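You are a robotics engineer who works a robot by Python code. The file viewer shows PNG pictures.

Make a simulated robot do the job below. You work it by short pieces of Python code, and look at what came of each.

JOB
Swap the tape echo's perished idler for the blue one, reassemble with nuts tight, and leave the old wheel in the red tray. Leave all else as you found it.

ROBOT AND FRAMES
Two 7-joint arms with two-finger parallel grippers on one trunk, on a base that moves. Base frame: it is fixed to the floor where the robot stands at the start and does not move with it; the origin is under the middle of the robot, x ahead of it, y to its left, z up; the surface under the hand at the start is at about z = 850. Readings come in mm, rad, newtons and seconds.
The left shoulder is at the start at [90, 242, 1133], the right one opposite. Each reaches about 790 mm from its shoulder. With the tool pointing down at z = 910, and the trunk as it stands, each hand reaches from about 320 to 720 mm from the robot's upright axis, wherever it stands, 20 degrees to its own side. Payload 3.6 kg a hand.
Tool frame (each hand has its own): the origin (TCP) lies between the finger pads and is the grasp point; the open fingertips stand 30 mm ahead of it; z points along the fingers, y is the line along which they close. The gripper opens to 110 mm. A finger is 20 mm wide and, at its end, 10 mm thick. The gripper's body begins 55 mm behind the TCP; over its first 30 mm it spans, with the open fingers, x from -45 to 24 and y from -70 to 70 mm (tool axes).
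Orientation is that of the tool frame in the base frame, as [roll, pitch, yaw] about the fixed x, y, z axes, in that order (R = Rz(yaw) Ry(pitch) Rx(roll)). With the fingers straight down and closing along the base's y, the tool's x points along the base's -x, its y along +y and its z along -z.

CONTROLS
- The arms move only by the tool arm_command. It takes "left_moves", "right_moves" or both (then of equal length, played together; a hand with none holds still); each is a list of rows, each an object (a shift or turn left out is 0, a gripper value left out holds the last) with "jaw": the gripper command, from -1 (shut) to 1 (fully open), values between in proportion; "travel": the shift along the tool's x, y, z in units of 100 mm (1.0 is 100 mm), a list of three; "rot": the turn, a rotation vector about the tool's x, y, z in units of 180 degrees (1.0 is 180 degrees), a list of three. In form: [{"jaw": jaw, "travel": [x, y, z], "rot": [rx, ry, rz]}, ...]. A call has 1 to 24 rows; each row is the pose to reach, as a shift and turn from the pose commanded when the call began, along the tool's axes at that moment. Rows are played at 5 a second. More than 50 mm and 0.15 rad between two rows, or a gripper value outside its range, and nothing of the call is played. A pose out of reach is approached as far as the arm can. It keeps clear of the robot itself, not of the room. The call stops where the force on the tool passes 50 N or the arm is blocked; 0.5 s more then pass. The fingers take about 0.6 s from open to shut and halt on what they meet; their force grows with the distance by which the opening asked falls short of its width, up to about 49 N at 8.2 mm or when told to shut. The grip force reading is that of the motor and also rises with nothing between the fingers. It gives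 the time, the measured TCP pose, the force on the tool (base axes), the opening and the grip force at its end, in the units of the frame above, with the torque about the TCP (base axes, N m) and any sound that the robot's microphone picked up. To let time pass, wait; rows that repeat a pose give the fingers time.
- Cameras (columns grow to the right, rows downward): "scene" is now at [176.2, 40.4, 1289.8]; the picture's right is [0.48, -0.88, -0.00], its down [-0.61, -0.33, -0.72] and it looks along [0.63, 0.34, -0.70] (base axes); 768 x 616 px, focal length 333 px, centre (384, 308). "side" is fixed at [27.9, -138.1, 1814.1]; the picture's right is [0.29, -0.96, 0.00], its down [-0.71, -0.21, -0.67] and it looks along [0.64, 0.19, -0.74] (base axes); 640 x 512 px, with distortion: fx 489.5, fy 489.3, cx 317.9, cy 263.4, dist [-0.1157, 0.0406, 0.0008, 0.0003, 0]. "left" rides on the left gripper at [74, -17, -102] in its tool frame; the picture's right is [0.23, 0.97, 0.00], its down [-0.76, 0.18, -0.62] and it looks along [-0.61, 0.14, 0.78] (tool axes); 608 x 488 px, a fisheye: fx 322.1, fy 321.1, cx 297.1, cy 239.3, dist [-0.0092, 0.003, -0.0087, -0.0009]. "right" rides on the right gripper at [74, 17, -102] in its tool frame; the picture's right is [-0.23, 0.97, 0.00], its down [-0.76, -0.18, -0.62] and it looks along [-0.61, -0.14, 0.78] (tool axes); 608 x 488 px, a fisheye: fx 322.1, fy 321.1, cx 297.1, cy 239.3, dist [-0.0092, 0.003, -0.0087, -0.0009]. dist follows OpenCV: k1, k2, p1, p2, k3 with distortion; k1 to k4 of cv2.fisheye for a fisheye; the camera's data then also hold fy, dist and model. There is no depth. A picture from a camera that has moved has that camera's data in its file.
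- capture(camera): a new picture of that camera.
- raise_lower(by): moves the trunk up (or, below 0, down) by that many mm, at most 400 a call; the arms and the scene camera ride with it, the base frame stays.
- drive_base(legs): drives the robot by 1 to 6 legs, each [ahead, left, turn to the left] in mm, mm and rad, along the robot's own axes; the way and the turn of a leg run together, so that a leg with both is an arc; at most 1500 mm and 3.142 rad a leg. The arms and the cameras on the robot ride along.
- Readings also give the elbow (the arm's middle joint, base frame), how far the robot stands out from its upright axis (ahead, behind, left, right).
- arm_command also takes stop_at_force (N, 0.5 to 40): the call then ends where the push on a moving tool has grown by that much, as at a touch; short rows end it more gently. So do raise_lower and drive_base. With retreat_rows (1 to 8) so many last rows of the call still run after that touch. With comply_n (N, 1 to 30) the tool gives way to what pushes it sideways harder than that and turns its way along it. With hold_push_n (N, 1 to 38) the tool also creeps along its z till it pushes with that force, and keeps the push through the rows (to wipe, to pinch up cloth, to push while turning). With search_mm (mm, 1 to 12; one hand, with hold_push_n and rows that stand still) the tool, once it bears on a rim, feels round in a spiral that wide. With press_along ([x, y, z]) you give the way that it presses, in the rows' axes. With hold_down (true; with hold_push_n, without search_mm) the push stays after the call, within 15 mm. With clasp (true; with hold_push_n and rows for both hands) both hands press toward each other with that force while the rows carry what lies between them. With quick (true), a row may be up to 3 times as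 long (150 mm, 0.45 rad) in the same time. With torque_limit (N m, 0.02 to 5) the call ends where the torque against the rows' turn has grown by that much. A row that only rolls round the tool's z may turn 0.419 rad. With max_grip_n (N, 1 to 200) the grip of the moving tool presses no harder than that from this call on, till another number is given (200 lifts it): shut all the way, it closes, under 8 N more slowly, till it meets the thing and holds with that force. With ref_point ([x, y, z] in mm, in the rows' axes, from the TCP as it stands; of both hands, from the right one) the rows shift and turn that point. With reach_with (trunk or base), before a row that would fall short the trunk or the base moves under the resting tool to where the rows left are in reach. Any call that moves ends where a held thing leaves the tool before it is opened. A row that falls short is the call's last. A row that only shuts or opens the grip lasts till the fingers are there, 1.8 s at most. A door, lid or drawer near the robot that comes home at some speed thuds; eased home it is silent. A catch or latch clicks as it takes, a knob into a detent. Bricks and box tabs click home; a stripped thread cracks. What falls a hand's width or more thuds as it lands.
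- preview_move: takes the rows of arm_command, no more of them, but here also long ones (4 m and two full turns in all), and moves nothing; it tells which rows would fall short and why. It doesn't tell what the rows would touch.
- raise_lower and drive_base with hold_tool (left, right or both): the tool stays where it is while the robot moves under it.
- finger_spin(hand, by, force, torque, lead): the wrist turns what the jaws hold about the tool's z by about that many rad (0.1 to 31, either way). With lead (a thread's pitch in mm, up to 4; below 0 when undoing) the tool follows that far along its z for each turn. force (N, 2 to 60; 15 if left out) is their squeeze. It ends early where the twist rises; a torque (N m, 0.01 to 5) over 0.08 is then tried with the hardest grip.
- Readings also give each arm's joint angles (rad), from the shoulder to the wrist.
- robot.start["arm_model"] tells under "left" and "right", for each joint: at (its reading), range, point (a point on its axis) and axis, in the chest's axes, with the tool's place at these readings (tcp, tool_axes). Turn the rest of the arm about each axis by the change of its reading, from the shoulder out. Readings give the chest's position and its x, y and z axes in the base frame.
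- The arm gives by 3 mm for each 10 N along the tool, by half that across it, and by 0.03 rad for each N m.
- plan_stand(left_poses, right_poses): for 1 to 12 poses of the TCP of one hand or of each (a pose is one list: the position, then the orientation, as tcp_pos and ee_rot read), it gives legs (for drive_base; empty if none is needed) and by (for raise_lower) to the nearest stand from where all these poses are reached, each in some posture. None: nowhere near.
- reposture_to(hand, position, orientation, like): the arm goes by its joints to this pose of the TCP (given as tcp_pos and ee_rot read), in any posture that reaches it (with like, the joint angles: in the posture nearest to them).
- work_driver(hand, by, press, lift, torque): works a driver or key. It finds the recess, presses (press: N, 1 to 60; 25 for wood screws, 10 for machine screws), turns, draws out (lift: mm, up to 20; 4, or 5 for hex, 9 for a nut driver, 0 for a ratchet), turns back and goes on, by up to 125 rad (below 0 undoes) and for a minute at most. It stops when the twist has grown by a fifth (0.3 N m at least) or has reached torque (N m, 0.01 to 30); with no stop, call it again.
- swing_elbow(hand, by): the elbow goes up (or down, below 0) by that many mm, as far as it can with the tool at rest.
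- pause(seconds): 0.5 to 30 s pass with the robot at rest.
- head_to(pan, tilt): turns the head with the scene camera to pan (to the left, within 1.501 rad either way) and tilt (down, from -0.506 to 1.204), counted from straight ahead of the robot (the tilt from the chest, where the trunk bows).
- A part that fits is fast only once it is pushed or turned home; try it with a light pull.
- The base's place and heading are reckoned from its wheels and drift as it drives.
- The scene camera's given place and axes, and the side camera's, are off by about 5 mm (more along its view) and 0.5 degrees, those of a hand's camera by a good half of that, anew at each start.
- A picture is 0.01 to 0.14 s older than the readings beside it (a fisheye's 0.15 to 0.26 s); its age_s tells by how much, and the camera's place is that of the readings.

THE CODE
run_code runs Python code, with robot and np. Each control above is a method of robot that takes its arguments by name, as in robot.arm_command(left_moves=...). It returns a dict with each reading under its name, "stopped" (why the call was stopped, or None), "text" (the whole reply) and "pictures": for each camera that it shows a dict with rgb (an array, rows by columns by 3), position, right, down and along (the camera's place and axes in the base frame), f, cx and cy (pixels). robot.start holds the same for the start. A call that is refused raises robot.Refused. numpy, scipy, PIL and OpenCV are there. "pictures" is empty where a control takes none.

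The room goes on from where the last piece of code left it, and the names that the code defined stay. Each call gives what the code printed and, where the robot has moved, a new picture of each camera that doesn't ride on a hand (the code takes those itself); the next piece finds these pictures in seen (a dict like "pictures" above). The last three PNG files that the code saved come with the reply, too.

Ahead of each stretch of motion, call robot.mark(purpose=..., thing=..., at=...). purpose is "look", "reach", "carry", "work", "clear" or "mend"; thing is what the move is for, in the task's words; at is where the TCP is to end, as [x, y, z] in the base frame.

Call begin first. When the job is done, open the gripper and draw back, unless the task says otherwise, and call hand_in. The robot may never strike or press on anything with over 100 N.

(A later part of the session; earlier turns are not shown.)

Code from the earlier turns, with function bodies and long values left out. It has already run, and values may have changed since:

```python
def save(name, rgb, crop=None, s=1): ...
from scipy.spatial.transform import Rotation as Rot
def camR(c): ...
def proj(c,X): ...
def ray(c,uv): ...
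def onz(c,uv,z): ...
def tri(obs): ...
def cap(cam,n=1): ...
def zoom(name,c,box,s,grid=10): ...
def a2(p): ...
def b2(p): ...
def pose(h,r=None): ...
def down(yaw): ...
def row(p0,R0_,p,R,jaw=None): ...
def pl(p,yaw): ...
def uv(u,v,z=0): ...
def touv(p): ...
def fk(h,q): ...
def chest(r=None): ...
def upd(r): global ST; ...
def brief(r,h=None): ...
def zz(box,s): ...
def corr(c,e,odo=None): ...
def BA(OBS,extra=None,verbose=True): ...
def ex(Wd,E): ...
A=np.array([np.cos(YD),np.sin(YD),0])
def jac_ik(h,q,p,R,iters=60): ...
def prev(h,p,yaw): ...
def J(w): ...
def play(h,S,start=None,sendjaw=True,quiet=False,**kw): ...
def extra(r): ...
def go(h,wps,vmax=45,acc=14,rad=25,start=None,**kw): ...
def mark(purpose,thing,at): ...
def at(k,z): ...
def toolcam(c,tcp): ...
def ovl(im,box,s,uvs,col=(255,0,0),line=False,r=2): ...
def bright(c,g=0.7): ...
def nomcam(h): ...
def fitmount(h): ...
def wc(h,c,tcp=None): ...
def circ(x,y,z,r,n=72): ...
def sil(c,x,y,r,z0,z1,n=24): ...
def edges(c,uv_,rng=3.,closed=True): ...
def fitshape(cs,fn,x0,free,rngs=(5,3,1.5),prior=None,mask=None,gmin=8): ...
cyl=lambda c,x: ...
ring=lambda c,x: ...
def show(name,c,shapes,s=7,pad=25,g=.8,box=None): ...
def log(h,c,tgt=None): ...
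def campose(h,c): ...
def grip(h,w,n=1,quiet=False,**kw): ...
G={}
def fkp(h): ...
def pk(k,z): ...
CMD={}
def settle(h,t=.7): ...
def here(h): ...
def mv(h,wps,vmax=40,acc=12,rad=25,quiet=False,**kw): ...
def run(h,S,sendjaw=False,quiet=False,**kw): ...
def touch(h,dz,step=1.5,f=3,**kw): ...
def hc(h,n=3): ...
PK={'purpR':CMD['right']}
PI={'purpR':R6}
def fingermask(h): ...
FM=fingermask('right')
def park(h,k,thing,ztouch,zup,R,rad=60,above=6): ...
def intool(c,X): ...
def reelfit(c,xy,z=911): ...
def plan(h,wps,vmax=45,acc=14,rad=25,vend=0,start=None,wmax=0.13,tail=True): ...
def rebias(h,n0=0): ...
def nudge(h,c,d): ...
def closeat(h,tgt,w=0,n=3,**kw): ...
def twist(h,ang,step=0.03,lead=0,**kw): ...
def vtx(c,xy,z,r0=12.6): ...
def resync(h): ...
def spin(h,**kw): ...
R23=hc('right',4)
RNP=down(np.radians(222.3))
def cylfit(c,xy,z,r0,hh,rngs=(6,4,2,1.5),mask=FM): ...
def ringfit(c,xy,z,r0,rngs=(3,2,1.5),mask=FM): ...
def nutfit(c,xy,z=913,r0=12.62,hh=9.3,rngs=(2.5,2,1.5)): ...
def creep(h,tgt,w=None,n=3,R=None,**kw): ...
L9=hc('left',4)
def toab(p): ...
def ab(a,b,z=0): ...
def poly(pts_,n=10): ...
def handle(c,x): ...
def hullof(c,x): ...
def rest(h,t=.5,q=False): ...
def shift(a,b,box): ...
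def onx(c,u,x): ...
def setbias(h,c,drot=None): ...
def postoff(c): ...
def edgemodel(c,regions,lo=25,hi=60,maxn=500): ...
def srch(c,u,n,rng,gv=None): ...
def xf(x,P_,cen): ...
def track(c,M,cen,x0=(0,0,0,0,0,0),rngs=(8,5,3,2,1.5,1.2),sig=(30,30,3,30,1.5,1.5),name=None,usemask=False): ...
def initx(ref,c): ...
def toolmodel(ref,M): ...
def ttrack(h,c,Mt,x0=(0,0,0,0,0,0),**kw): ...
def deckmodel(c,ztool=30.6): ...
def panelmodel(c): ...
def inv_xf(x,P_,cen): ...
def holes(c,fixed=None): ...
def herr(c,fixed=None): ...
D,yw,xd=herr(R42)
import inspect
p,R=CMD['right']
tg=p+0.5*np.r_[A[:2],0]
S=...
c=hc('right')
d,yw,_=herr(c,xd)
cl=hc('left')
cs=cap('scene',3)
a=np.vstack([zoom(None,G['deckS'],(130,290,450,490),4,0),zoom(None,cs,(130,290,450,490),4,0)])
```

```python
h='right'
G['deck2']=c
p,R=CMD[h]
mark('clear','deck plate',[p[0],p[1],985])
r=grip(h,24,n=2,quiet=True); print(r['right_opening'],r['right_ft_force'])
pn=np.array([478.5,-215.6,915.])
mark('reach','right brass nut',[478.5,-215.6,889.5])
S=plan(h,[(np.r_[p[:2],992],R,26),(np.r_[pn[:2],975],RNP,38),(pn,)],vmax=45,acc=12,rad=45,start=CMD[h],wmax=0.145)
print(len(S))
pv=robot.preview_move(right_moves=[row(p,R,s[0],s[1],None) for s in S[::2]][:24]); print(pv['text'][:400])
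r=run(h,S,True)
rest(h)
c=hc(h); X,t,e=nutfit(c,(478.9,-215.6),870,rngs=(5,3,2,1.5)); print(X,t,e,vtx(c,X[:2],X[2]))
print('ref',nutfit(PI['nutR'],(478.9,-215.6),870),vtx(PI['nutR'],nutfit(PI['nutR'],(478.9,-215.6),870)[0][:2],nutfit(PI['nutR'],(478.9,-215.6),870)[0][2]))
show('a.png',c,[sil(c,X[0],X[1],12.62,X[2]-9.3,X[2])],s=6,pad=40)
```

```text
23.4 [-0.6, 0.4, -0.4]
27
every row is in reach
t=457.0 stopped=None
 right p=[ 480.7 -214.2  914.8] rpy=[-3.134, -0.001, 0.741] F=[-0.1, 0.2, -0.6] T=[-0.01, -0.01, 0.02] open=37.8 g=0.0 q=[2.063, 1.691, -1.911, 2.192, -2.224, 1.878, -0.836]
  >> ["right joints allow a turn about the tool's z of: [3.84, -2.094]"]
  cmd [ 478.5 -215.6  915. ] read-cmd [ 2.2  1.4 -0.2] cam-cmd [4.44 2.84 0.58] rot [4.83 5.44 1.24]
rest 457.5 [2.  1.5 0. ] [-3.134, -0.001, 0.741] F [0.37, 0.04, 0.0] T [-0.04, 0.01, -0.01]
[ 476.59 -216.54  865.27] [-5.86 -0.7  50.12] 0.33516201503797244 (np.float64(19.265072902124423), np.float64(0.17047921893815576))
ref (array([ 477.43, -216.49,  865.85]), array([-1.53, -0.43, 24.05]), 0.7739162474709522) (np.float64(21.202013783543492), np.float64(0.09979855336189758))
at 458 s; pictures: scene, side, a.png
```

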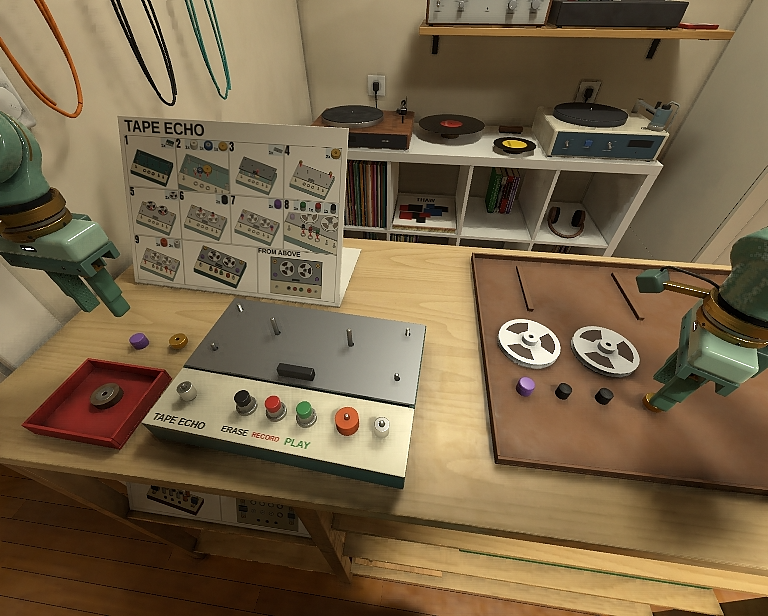

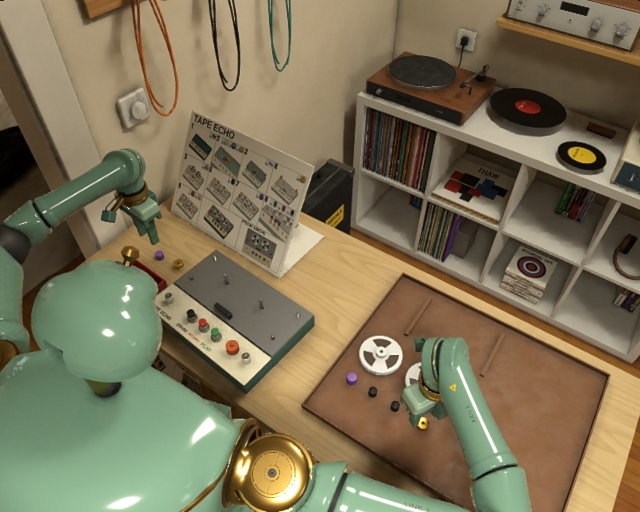

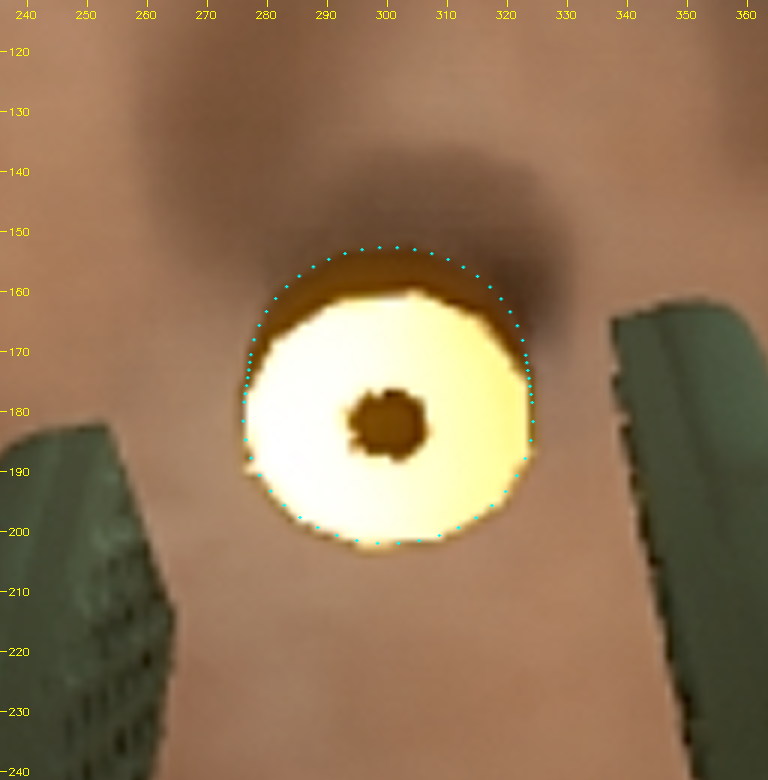

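```python
def fixz(c,xy,z,r0,hh,rngs=(4,2,1.5),mask=FM):
    fn=lambda c,x: sil(c,x[0],x[1],r0,x[2]-hh,x[2])
    x,e,_=fitshape(c,fn,[*xy,z],[0,1],mask=mask,rngs=rngs); return x,intool(c,x),e
for z in (868,869,870,871):
    print(z,fixz(c,(478.9,-215.6),z,12.62,9.3),fixz(PI['nutR'],(478.9,-215.6),z,12.62,9.3))
im=[zoom(None,bright(k,.9),(262,160,342,240),7) for k in (PI['nutR'],G['nutR_off'],G['nutR'])]
save('a.png',np.hstack(im))
print(nutfit(G['nutR_off'],(638.6,101.1),922),nutfit(G['nutR'],(638.6,101.1),913))
cs=seen['scene']; cs=cap('scene',3); save('b.png',zoom(None,cs,(620,375,700,425),10))
```

```text
868 (array([ 477.89, -215.94,  868.  ]), array([-4.5 , -0.29, 47.38]), 0.4413955400785777) (array([ 478.55, -215.96,  868.  ]), array([-0.36, -0.06, 21.89]), 0.718563889437282)
869 (array([ 478.45, -215.81,  869.  ]), array([-4.  , -0.02, 46.38]), 0.5588168812126392) (array([ 479.09, -215.7 ,  869.  ]), array([ 0.21,  0.12, 20.88]), 0.7944522852508102)
870 (array([ 478.94, -215.73,  870.  ]), array([-3.58,  0.24, 45.38]), 0.7763002637158822) (array([ 478.89, -214.47,  870.  ]), array([ 0.89, -0.92, 19.88]), 0.8472240416377286)
871 (array([ 479.45, -215.57,  871.  ]), array([-3.1 ,  0.46, 44.38]), 1.0107581498800517) (array([ 479.34, -213.89,  871.  ]), array([ 1.59, -1.05, 18.87]), 0.8871724548569125)
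(array([639.27, 101.24, 920.46]), array([-0.81, -0.09, 22.24]), 0.3237131737350072) (array([638.96, 101.04, 912.2 ]), array([ 0.17, -0.02, 19.91]), 0.21531065477692635)
at 458 s; pictures: a.png, b.png
```

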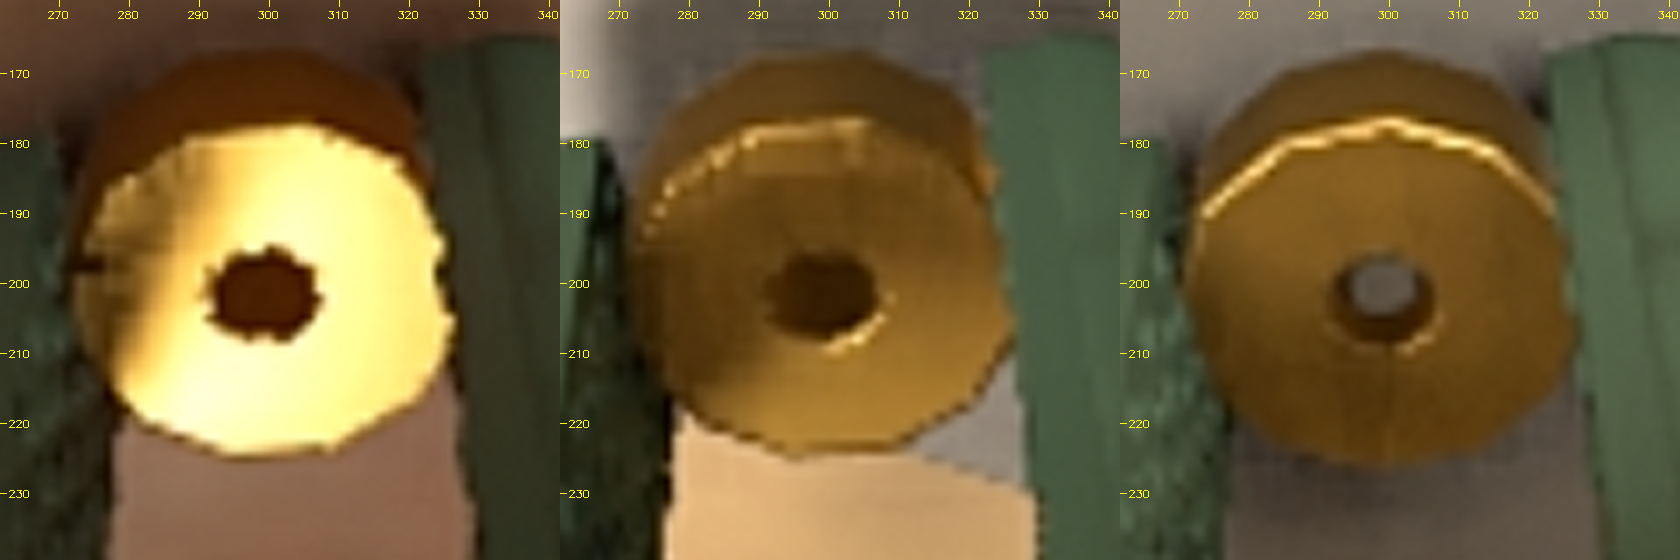

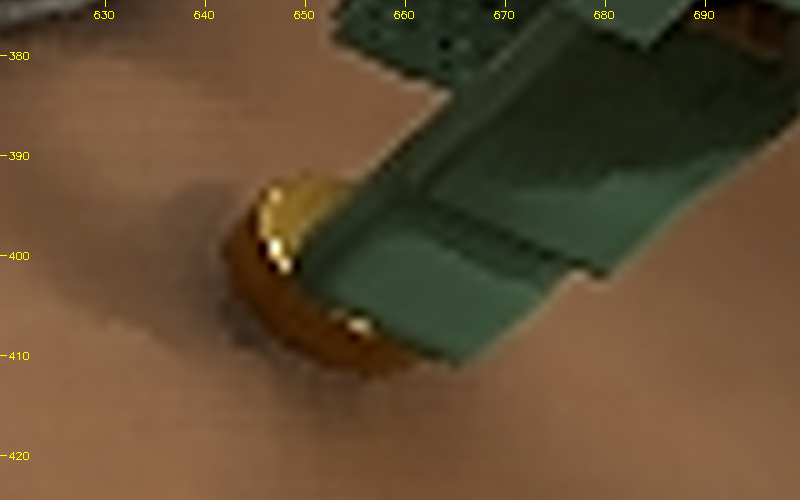

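```python
h='right'
RN2=Rot.from_euler('z',-7,degrees=True)*CMD[h][1]
tg=nudge(h,c,[-4.6,-0.3,27.3]); print(tg)
r=mv(h,[(tg+[0,0,8],RN2,34),(tg,RN2,32)],vmax=14,acc=6,rad=5,quiet=True)
r=grip(h,0,max_grip_n=35)
rest(h)
c=hc(h); X,t,e=nutfit(c,(477.8,-216),867.7); print(X,t,e, fixz(c,(477.8,-216),867.7,12.62,9.3))
show('a.png',c,[sil(c,X[0],X[1],12.62,X[2]-9.3,X[2])],s=6,pad=40)
```

```text
[ 474.77 -218.33  887.7 ]
t=460.5 stopped=None
 right p=[ 477.  -218.2  890.2] rpy=[-3.136, -0.002, 0.623] F=[-0.6, 1.4, -0.2] T=[-0.02, -0.01, -0.01] open=23.6 g=29.6 q=[2.021, 1.703, -1.962, 2.185, -2.227, 1.77, -0.681]
  >> ["right joints allow a turn about the tool's z of: [3.665, -2.269]"]
rest 461.0 [1.73 0.03 2.  ] [-3.136, -0.002, 0.623] F [-0.1, 0.44, 0.03] T [0.03, 0.01, -0.03]
[ 477.28 -217.76  865.8 ] [-0.6  -0.33 23.39] 0.469904979435101 (array([ 478.28, -217.39,  867.7 ]), array([ 0.43, -0.06, 21.49]), 0.6888819485906706)
at 461 s; pictures: scene, side, a.png
```

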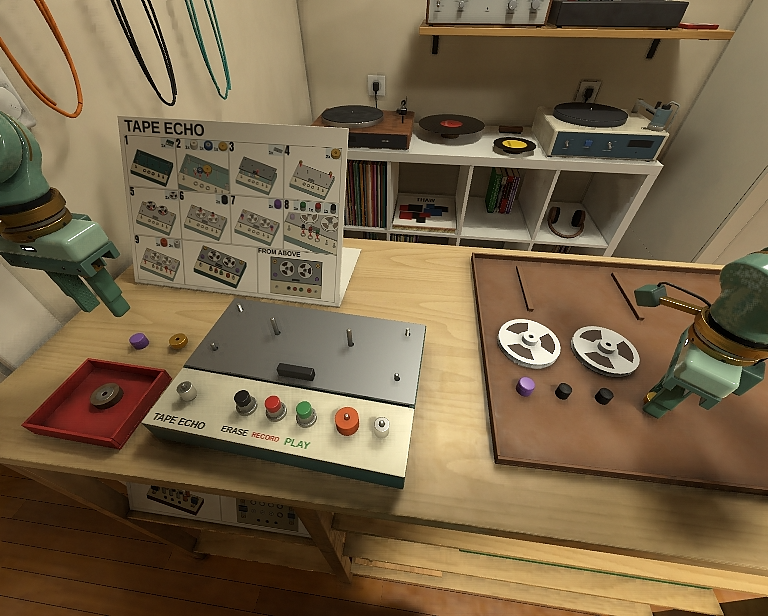

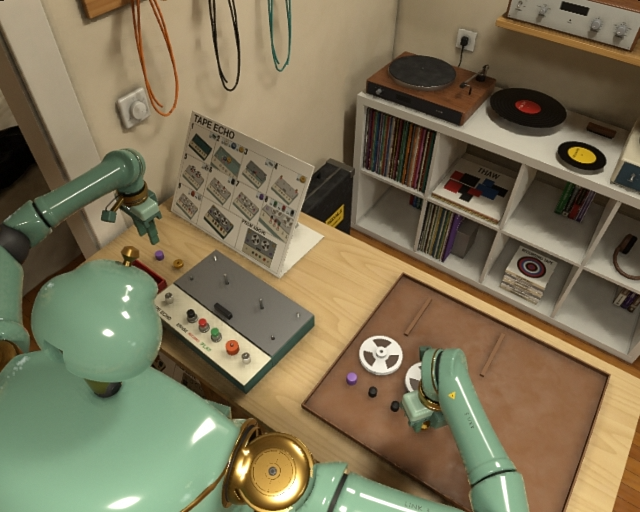

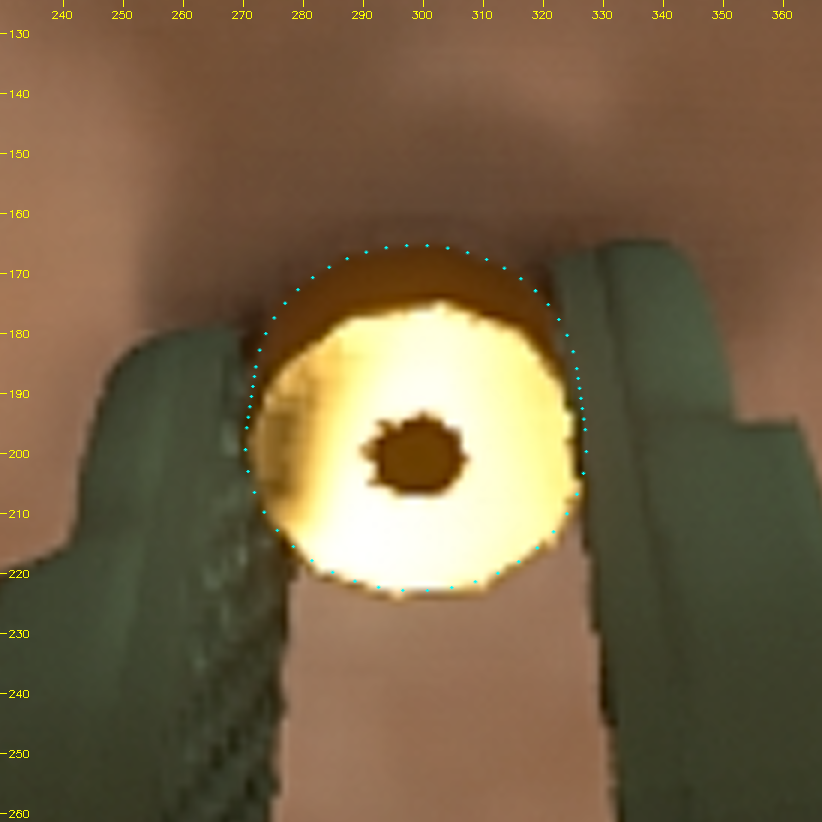

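```python
h='right'; NH=c
cs=cap('scene',3); cd=cap('side',3)
print('card foot',onz(cs,np.array([[340,305.],[135,282.]]),850))
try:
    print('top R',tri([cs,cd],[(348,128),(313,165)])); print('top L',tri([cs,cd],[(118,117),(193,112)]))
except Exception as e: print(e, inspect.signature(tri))
p,R=CMD[h]
S=plan(h,[(np.r_[p[:2],985],),([638.6,101.1,990],),([638.6,101.1,978],)],vmax=42,acc=12,rad=[60,10],start=CMD[h])
pv=robot.preview_move(right_moves=[row(p,R,s[0],s[1],None) for s in S][:24]); print(len(S),pv['text'][:400])
print(R23['tcp'][0],np.degrees(R23['tcp'][1].as_euler('xyz')),L9['tcp'][0],np.degrees(L9['tcp'][1].as_euler('xyz')))
save('a.png',np.hstack([zoom(None,bright(R23,.8),(240,110,360,240),6),zoom(None,bright(L9,.8),(240,110,360,240),6)]))
```

```text
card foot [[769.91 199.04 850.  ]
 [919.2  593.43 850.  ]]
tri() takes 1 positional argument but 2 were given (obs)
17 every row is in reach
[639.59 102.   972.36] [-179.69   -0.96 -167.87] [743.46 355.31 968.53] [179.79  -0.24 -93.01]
at 461 s; pictures: scene, side, a.png
```

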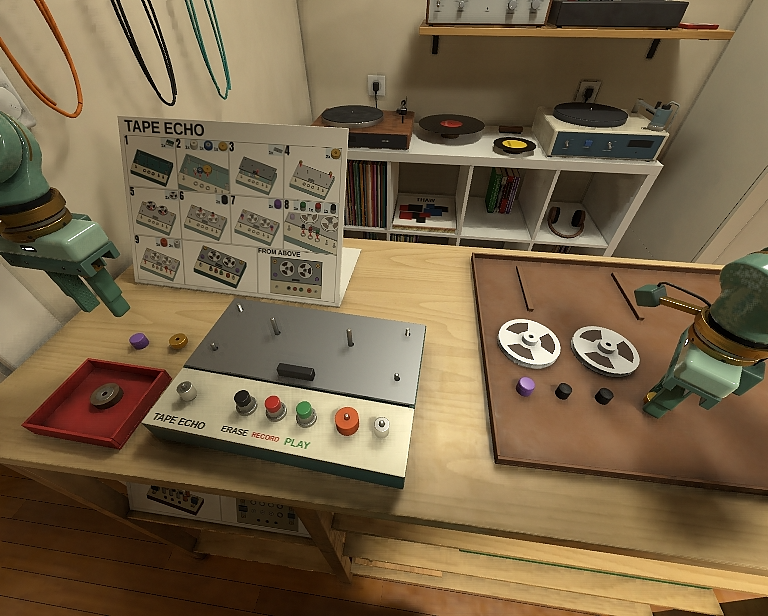

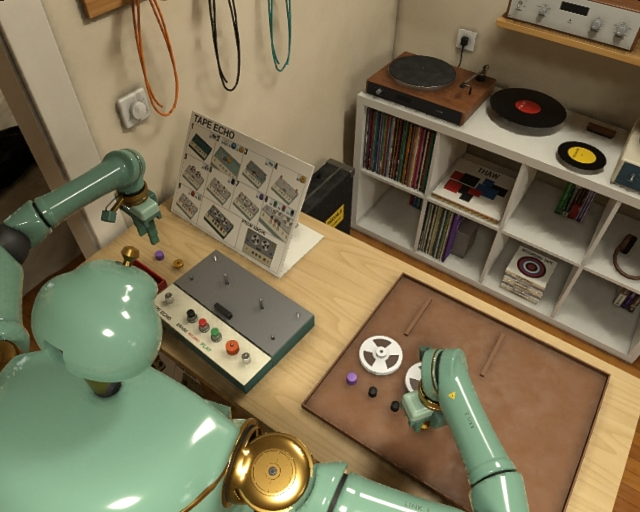

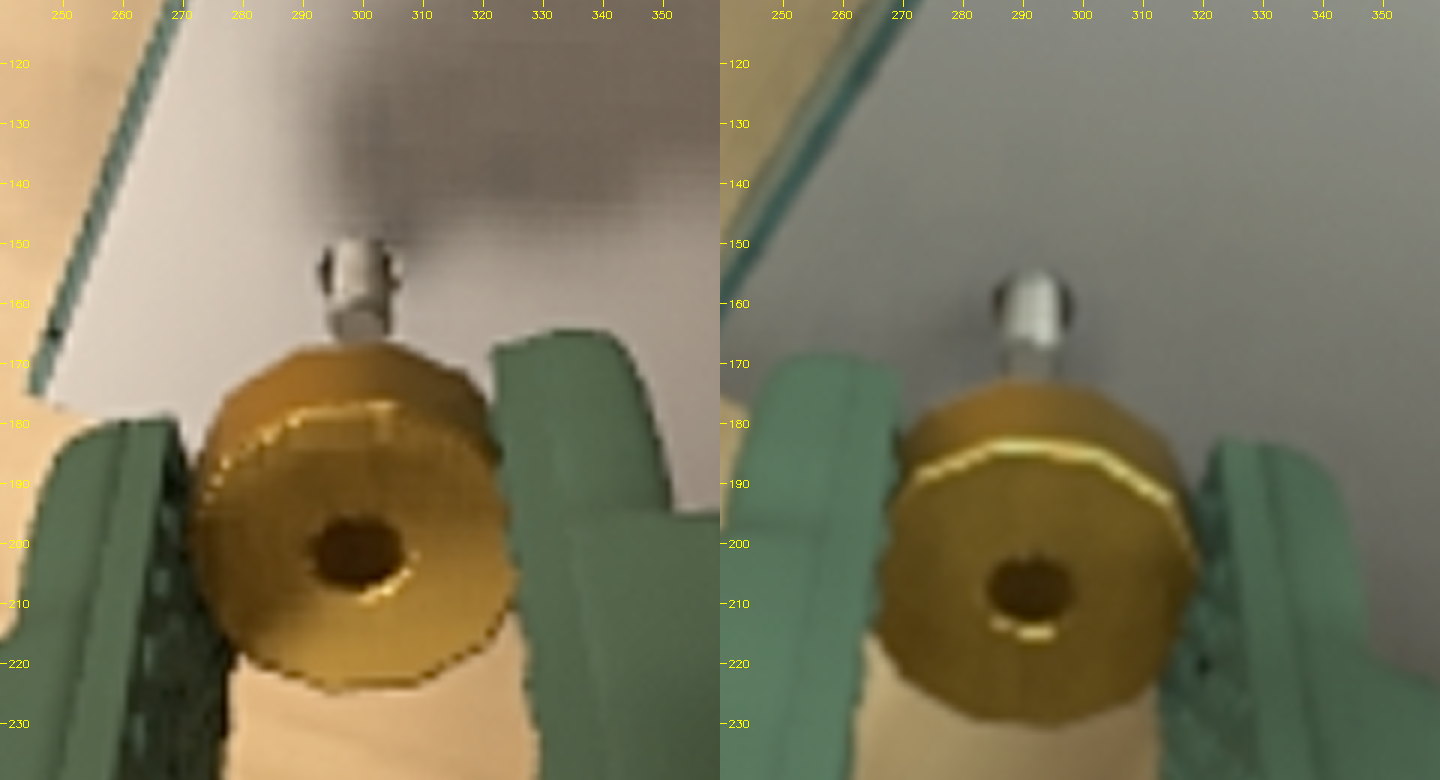

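```python
h='right'
mark('carry','right brass nut',[638.6,101.1,939])
p,R=CMD[h]
r=mv(h,[(np.r_[p[:2],985],),([638.6,101.1,988],),([638.6,101.1,975],)],vmax=42,acc=12,rad=[60,10])
rest(h)
c=hc(h); NH2=c
pn=c['tcp'][0]+c['tcp'][1].apply([-0.5,-0.2,22.5]); Xn,tn,e=nutfit(c,pn[:2],pn[2]); print('nut',Xn,tn,e)
show('a.png',c,[sil(c,Xn[0],Xn[1],12.62,Xn[2]-9.3,Xn[2]),sil(c,638.6,101.1,3,899,910.5)],s=9,pad=15)
save('b.png',bright(c,.8)['rgb'],None,2)
```

```text
t=464.8 stopped=None
 right p=[639.1 102.8 974.6] rpy=[-3.136, -0.002, 0.623] F=[0.3, 0.4, -0.5] T=[0.03, -0.01, 0.0] open=23.6 g=29.1 q=[1.965, 0.539, -1.714, 1.728, -1.977, 1.812, -0.021]
  >> ["right joints allow a turn about the tool's z of: [3.491, -2.967]"]
  cmd [638.6 101.1 975. ] read-cmd [ 0.5  1.7 -0.4] cam-cmd [ 3.07  2.43 -0.65] rot [4.15 0.96 2.36]
rest 465.3 [ 0.5  1.7 -0.4] [-3.136, -0.002, 0.623] F [0.31, 0.28, -0.16] T [0.01, 0.0, -0.02]
nut [639.4  103.19 950.62] [-0.87 -0.46 23.85] 0.33626045614419453
at 465 s; pictures: scene, side, a.png, b.png
```

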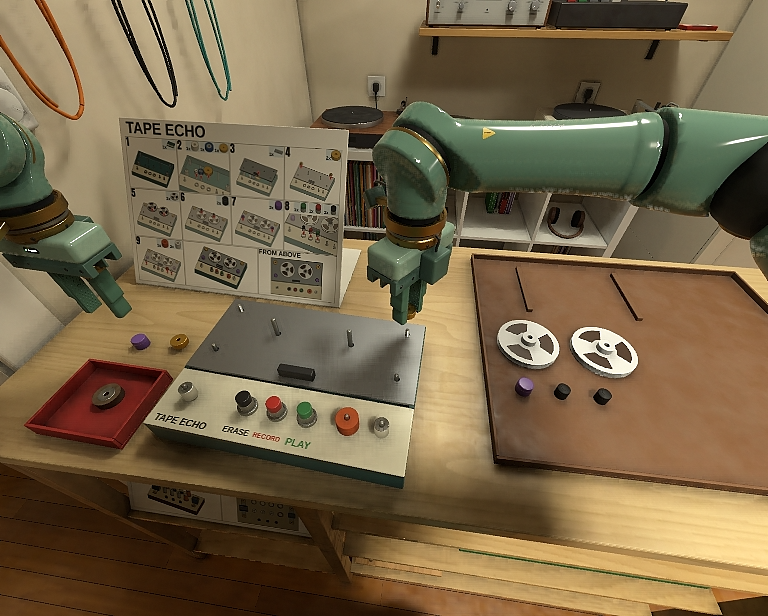

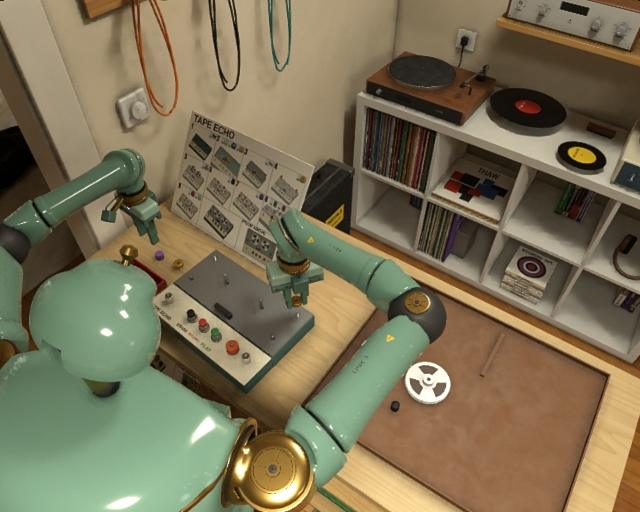

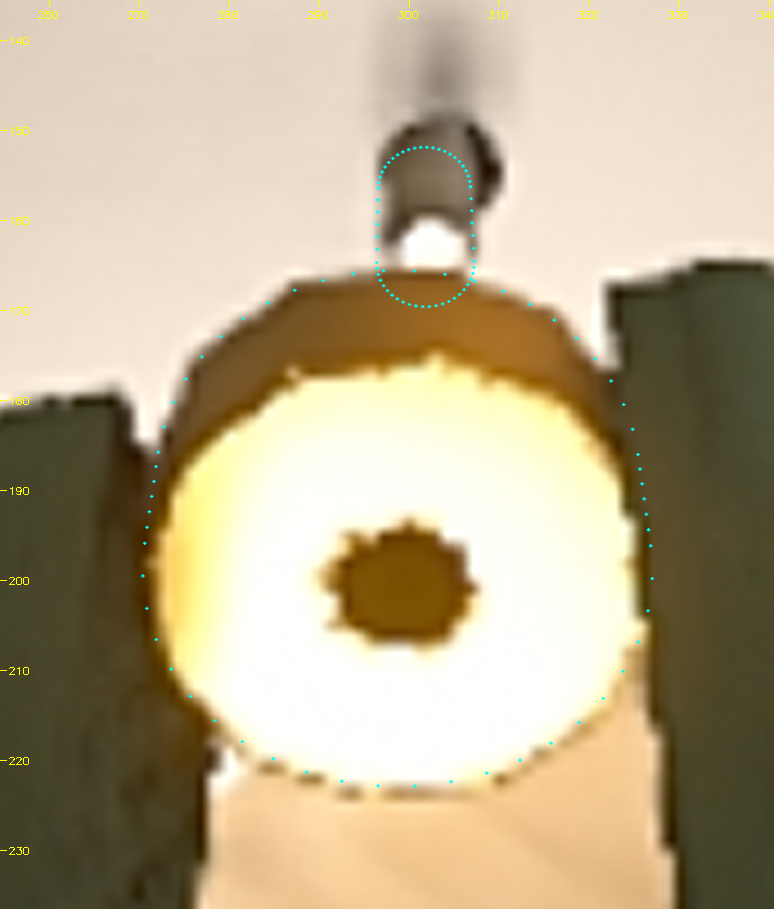

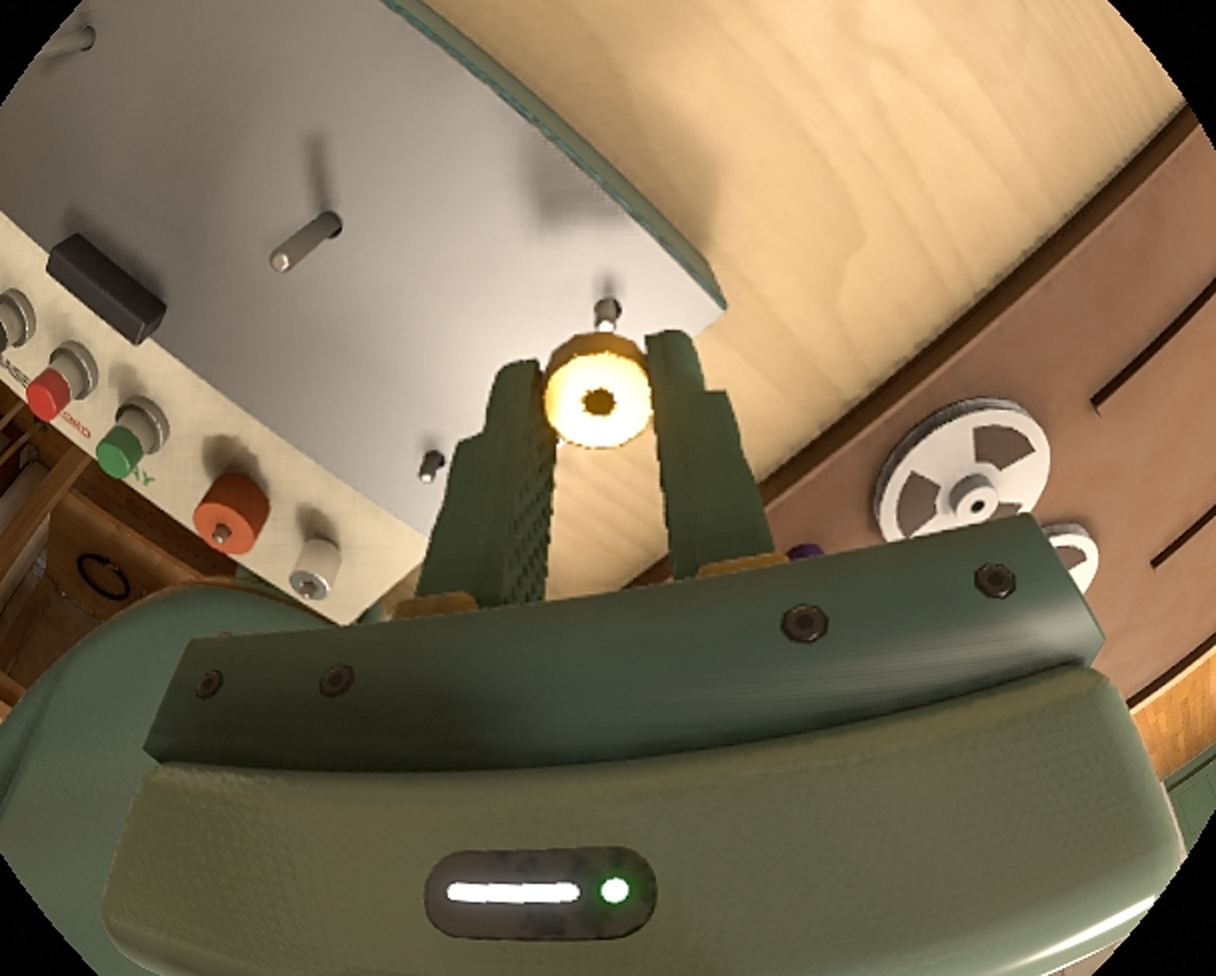

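```python
print(tri([(R23,(299.3,163.7)),(NH2,(302.4,164.2))]))
save('a.png',np.hstack([zoom(None,R23,(285,140,320,175),20),zoom(None,bright(NH2,1.5),(285,140,320,175),20)]))
```

```text
(array([639.3 , 101.34, 911.16]), [array([-0.54,  0.13]), array([-0.53, -0.12])])
at 465 s; pictures: a.png
```

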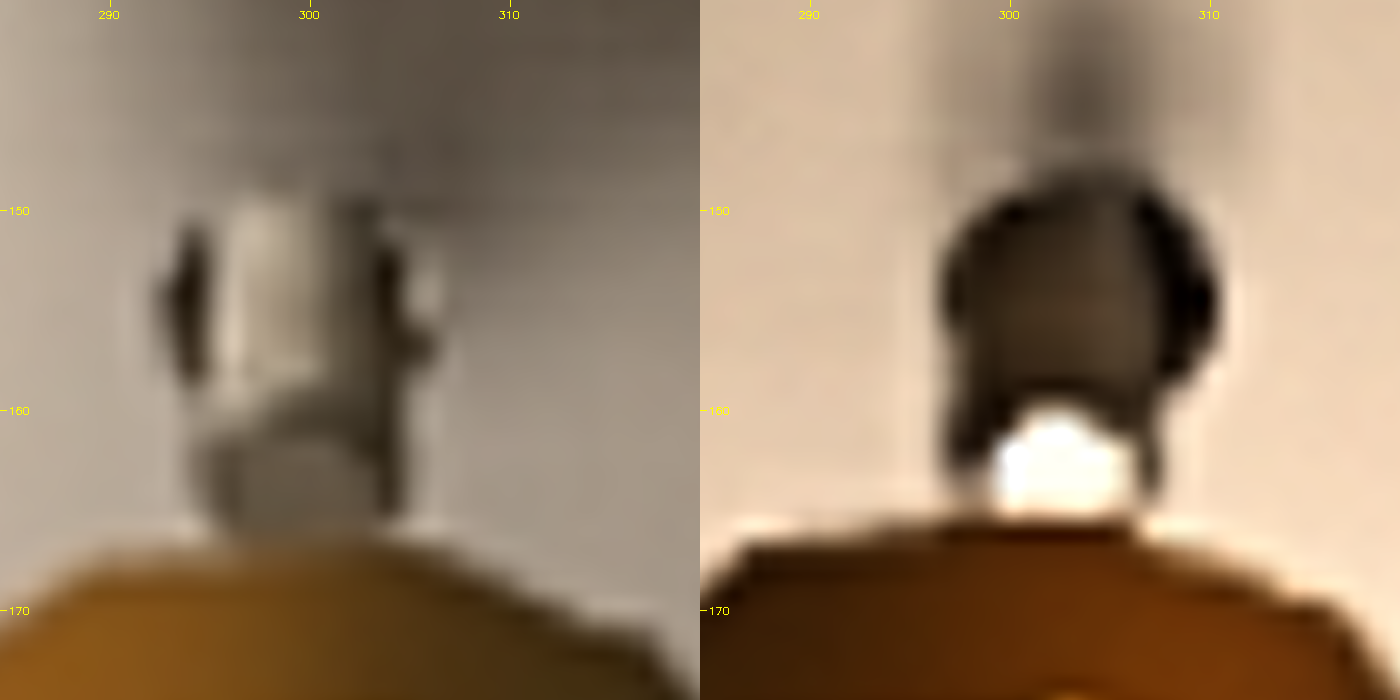

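```python
h='right'
STR=onz(NH2,np.array([[302.4,164.2]]),911.0)[0]; print(STR)
TN=np.array([-0.45,-0.3,22.9])
def held(c,t): return c['tcp'][0]+c['tcp'][1].apply(t)
def ondeck(P_,u):
    a=toab(P_) if False else None
    return None
d=STR-held(NH2,TN+[0,0,14]); print(d)
tg=CMD[h][0]+[d[0],d[1],d[2]+3.5]
r=mv(h,[(tg+[0,0,10],),(tg,)],vmax=12,acc=6,rad=4,quiet=True); rest(h)
c=hc(h); NH3=c; print(STR-held(c,TN+[0,0,14]), 'read',c['read'][0]-NH2['read'][0],'tcp',c['tcp'][0]-NH2['tcp'][0])
# landmarks: spindle foot, knob shaft tip
for nm,px,z in (('spindle tip',(140.5,131.5),931.),('shaft tip',(213.5,237.5),910.8)):
    X=onz(NH2,np.array([px]),z)[0]; print(nm,X,proj(c,X))
save('a.png',np.vstack([zoom(None,NH2,(100,80,400,260),4),zoom(None,c,(60,100,360,300),4)]))
```

```text
[639.28 101.02 911.  ]
[ -0.54  -2.35 -26.57]
rest 467.3 [0.84 1.45 1.27] [-3.136, -0.002, 0.623] F [-0.35, -0.62, -0.44] T [-0.03, 0.0, 0.04]
[ 0.13  0.05 -4.7 ] read [ -0.2  -2.6 -21.4] tcp [ -0.67  -2.41 -21.87]
spindle tip [636.91 186.93 931.  ] [[116.28 145.9 ]]
shaft tip [568.96 134.51 910.8 ] [[202.55 257.67]]
at 467 s; pictures: scene, side, a.png
```

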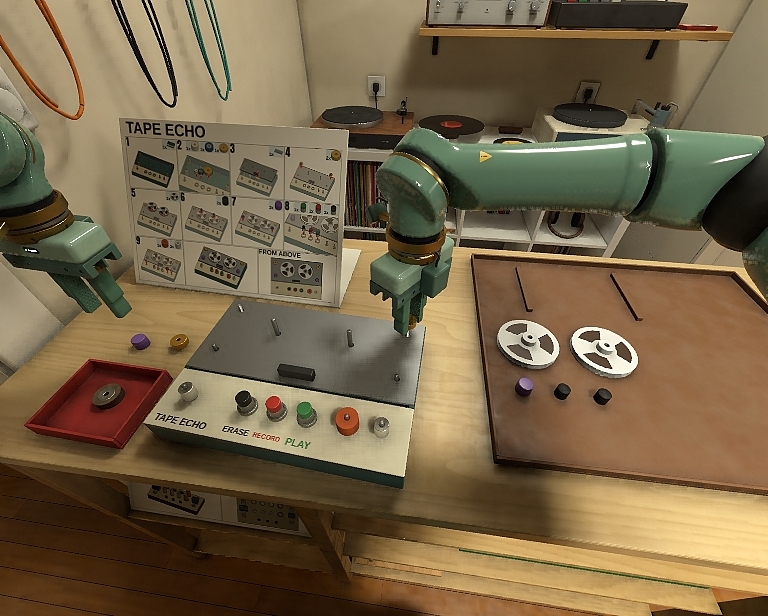

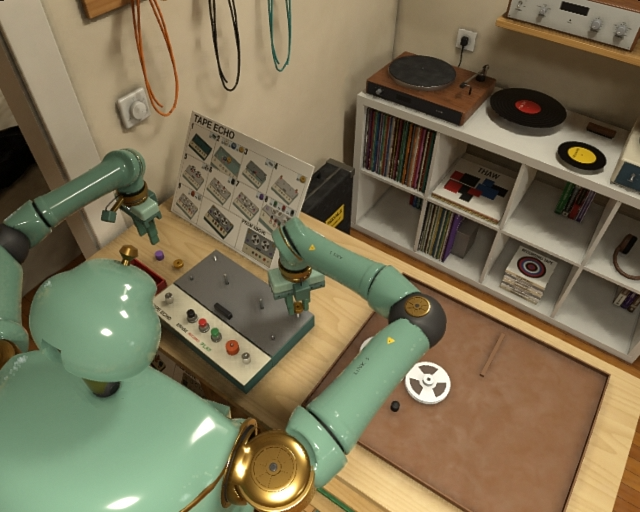

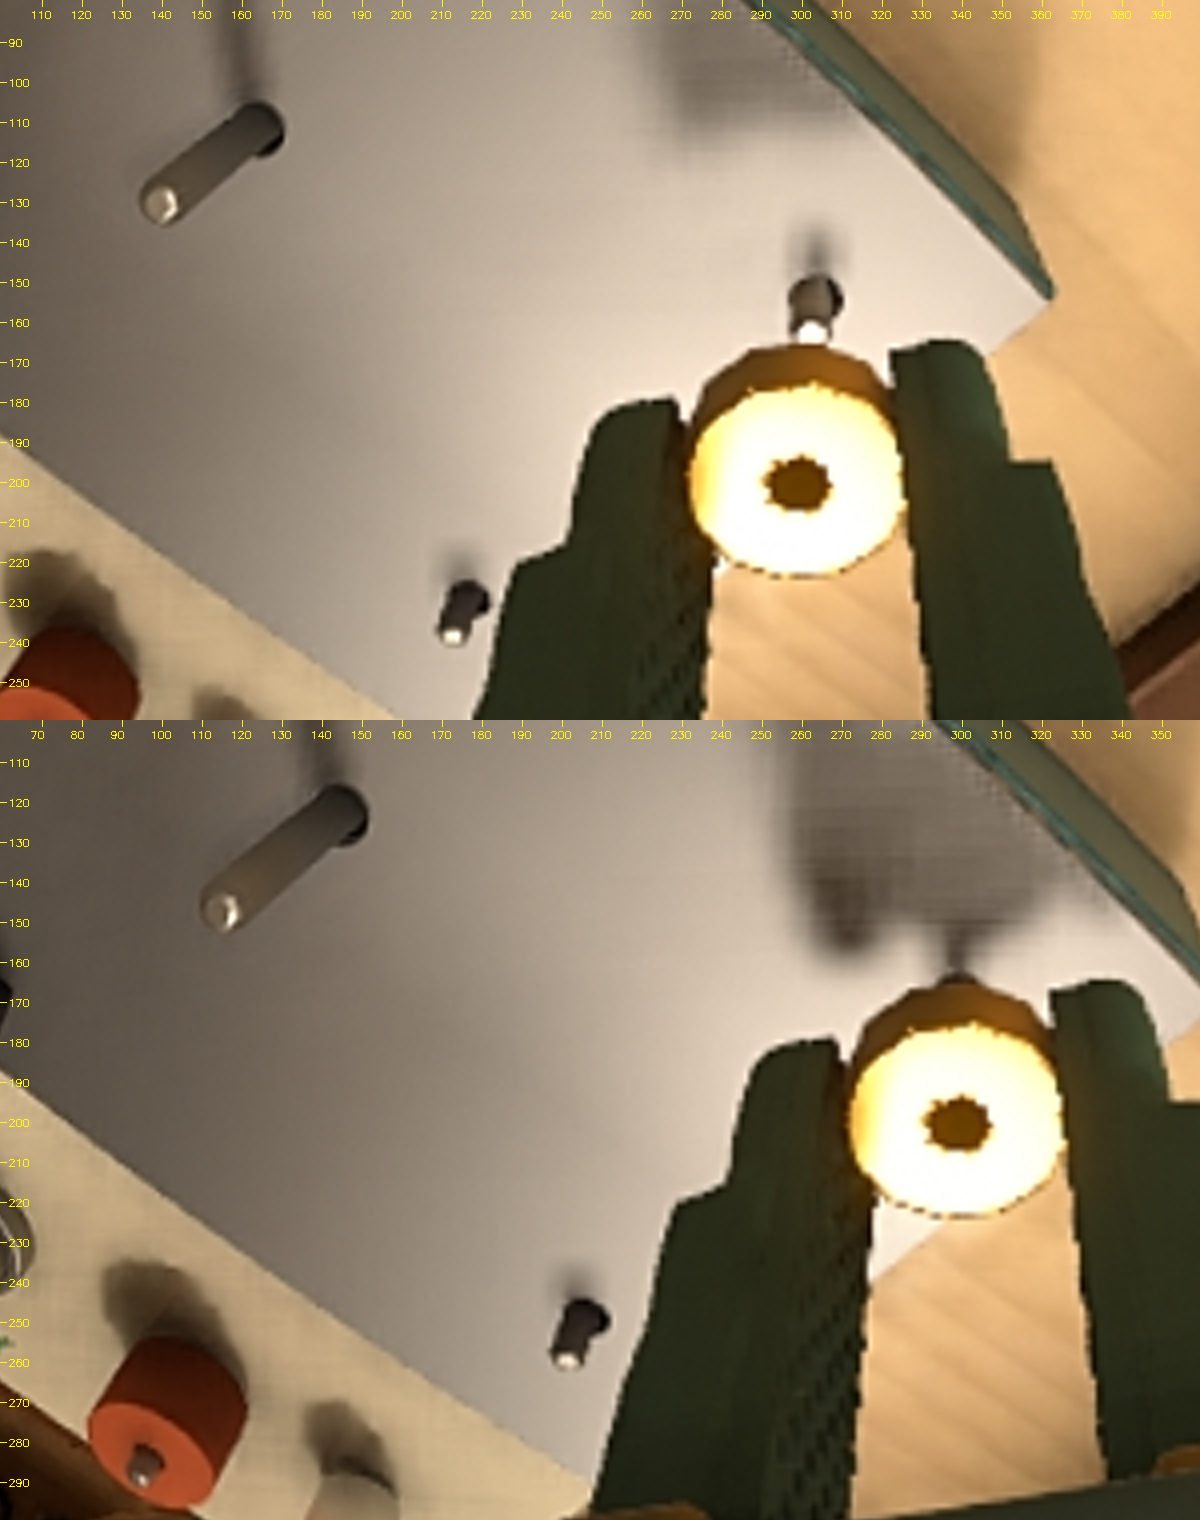

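```python
h='right'
def near(u,p,r): return np.hypot(u[:,0]-p[0],u[:,1]-p[1])<r
def seg(u,p,q,r):
    p=np.array(p,float);q=np.array(q,float);d=q-p;t=((u-p)@d)/(d@d); return (t>0)&(t<1)&(np.linalg.norm(u-p-t[:,None]*d,axis=1)<r)
for cc in (NH2,NH3):
    print(proj(cc,onz(NH2,np.array([[303.7,148.3],[163.5,104.8],[217,224.6]]),898.7)))
print(tri([(NH2,(139.8,130.5)),(NH3,(115.3,147.3))]),tri([(NH2,(213,238)),(NH3,(201.3,259))]))
M=edgemodel(NH2,[(898.7,lambda P_,u: seg(u,(10,115),(195,258),4)|near(u,(167,112),7)|near(u,(219,228),5)|seg(u,(200,6),(360,154),2.0)|seg(u,(362,155),(349,167),2.5))])
x,q=track(NH3,M,STR,rngs=(4,3,2,1.5,1.2),sig=(3,3,1,3,1.5,1.5),name='a.png'); print(x,q)
print(STR+x[:3]-held(NH3,TN+[0,0,14]))
```

```text
[[303.7 148.3]
 [163.5 104.8]
 [217.  224.6]]
[[300.42 161.44]
 [144.59 113.53]
 [206.61 242.88]]
(array([640.24, 184.59, 937.42]), [array([0.47, 0.77]), array([-0.54, -0.86])]) (array([574.25, 134.7 , 917.53]), [array([-0.11, -0.06]), array([0.12, 0.07])])
[-1.15  0.19 -0.12  1.33  2.59 -3.47] (0.17, 0.79, 464)
[-1.02  0.24 -4.82]
at 467 s; pictures: a.png
```

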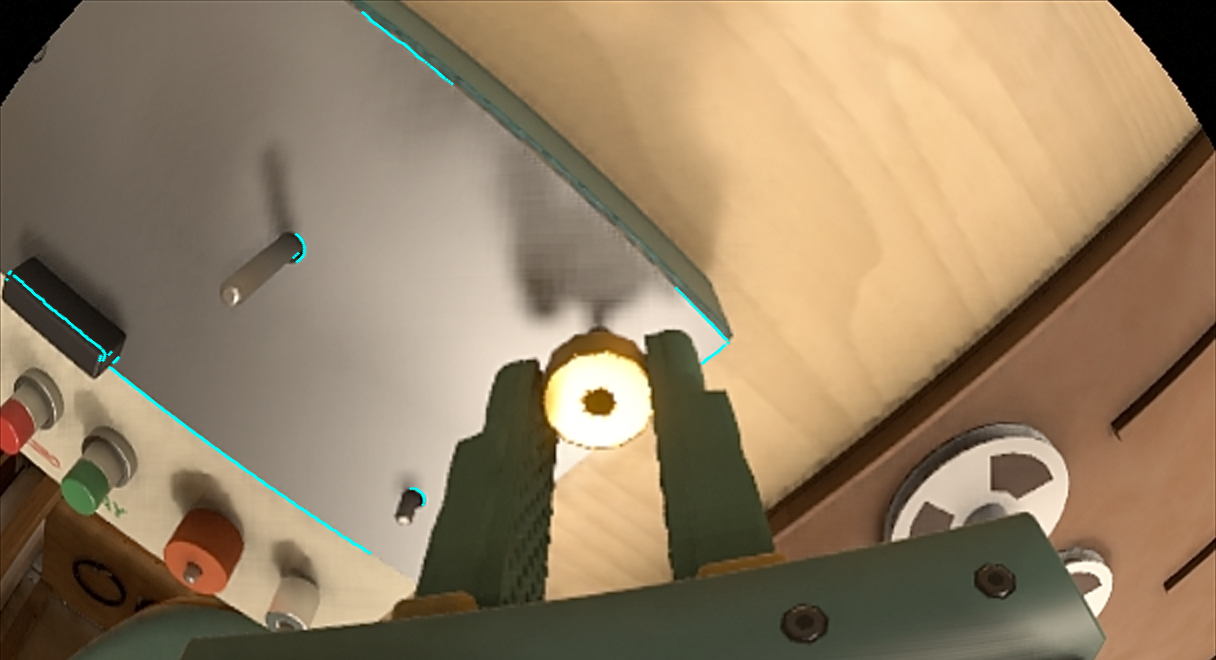

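```python
h='right'
p,R=CMD[h]; dxy=np.array([-0.85,0.05,0])
S=[(p+dxy*min(1,(i+1)/2)+[0,0,-z],R,None) for i,z in enumerate([1,2.2,3.4,4.6,5.8,7.2,8.7,10.2,11.5,12.7,13.8,14.8,15.8])]
r=run(h,S,stop_at_force=5); rest(h)
c=hc(h); print(c['tcp'][0],held(c,TN))
Xn,tn,e=nutfit(c,held(c,TN)[:2],held(c,TN)[2]); print(Xn,tn,e)
save('a.png',zoom(None,bright(c,1),(240,140,360,250),7))
```

```text
t=470.7 stopped=stopped in row 13 (right hand): the force on the tool changed by as much as was asked; the commanded pose now lies on the row's line, as far along as the tool got
 right p=[637.8 101.4 937.2] rpy=[-3.136, 0.003, 0.624] F=[-3.1, -0.2, 0.0] T=[-0.02, 0.03, 0.01] open=23.6 g=28.8 q=[1.894, 0.545, -1.737, 1.74, -2.018, 1.747, 0.016]
  >> ["right joints allow a turn about the tool's z of: [3.491, -2.967]", "stopped in row 13 (right hand): the force on the tool changed by as much as was asked; the commanded pose now lies on the row's line, as far along as the tool got"]
  cmd [637.21  98.8  937.2 ] read-cmd [0.59 2.6  0.  ] cam-cmd [2.52 3.01 0.23] rot [2.86 3.05 5.15]
rest 471.2 [0.49 2.6  0.  ] [-3.138, 0.003, 0.624] F [-2.29, -0.25, 1.04] T [-0.06, 0.03, 0.04]
[638.73 101.64 937.31] [638.1  101.66 914.41]
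[637.71 101.5  913.29] [-0.86 -0.39 24.03] 0.6595017642272016
at 471 s; pictures: scene, side, a.png
```

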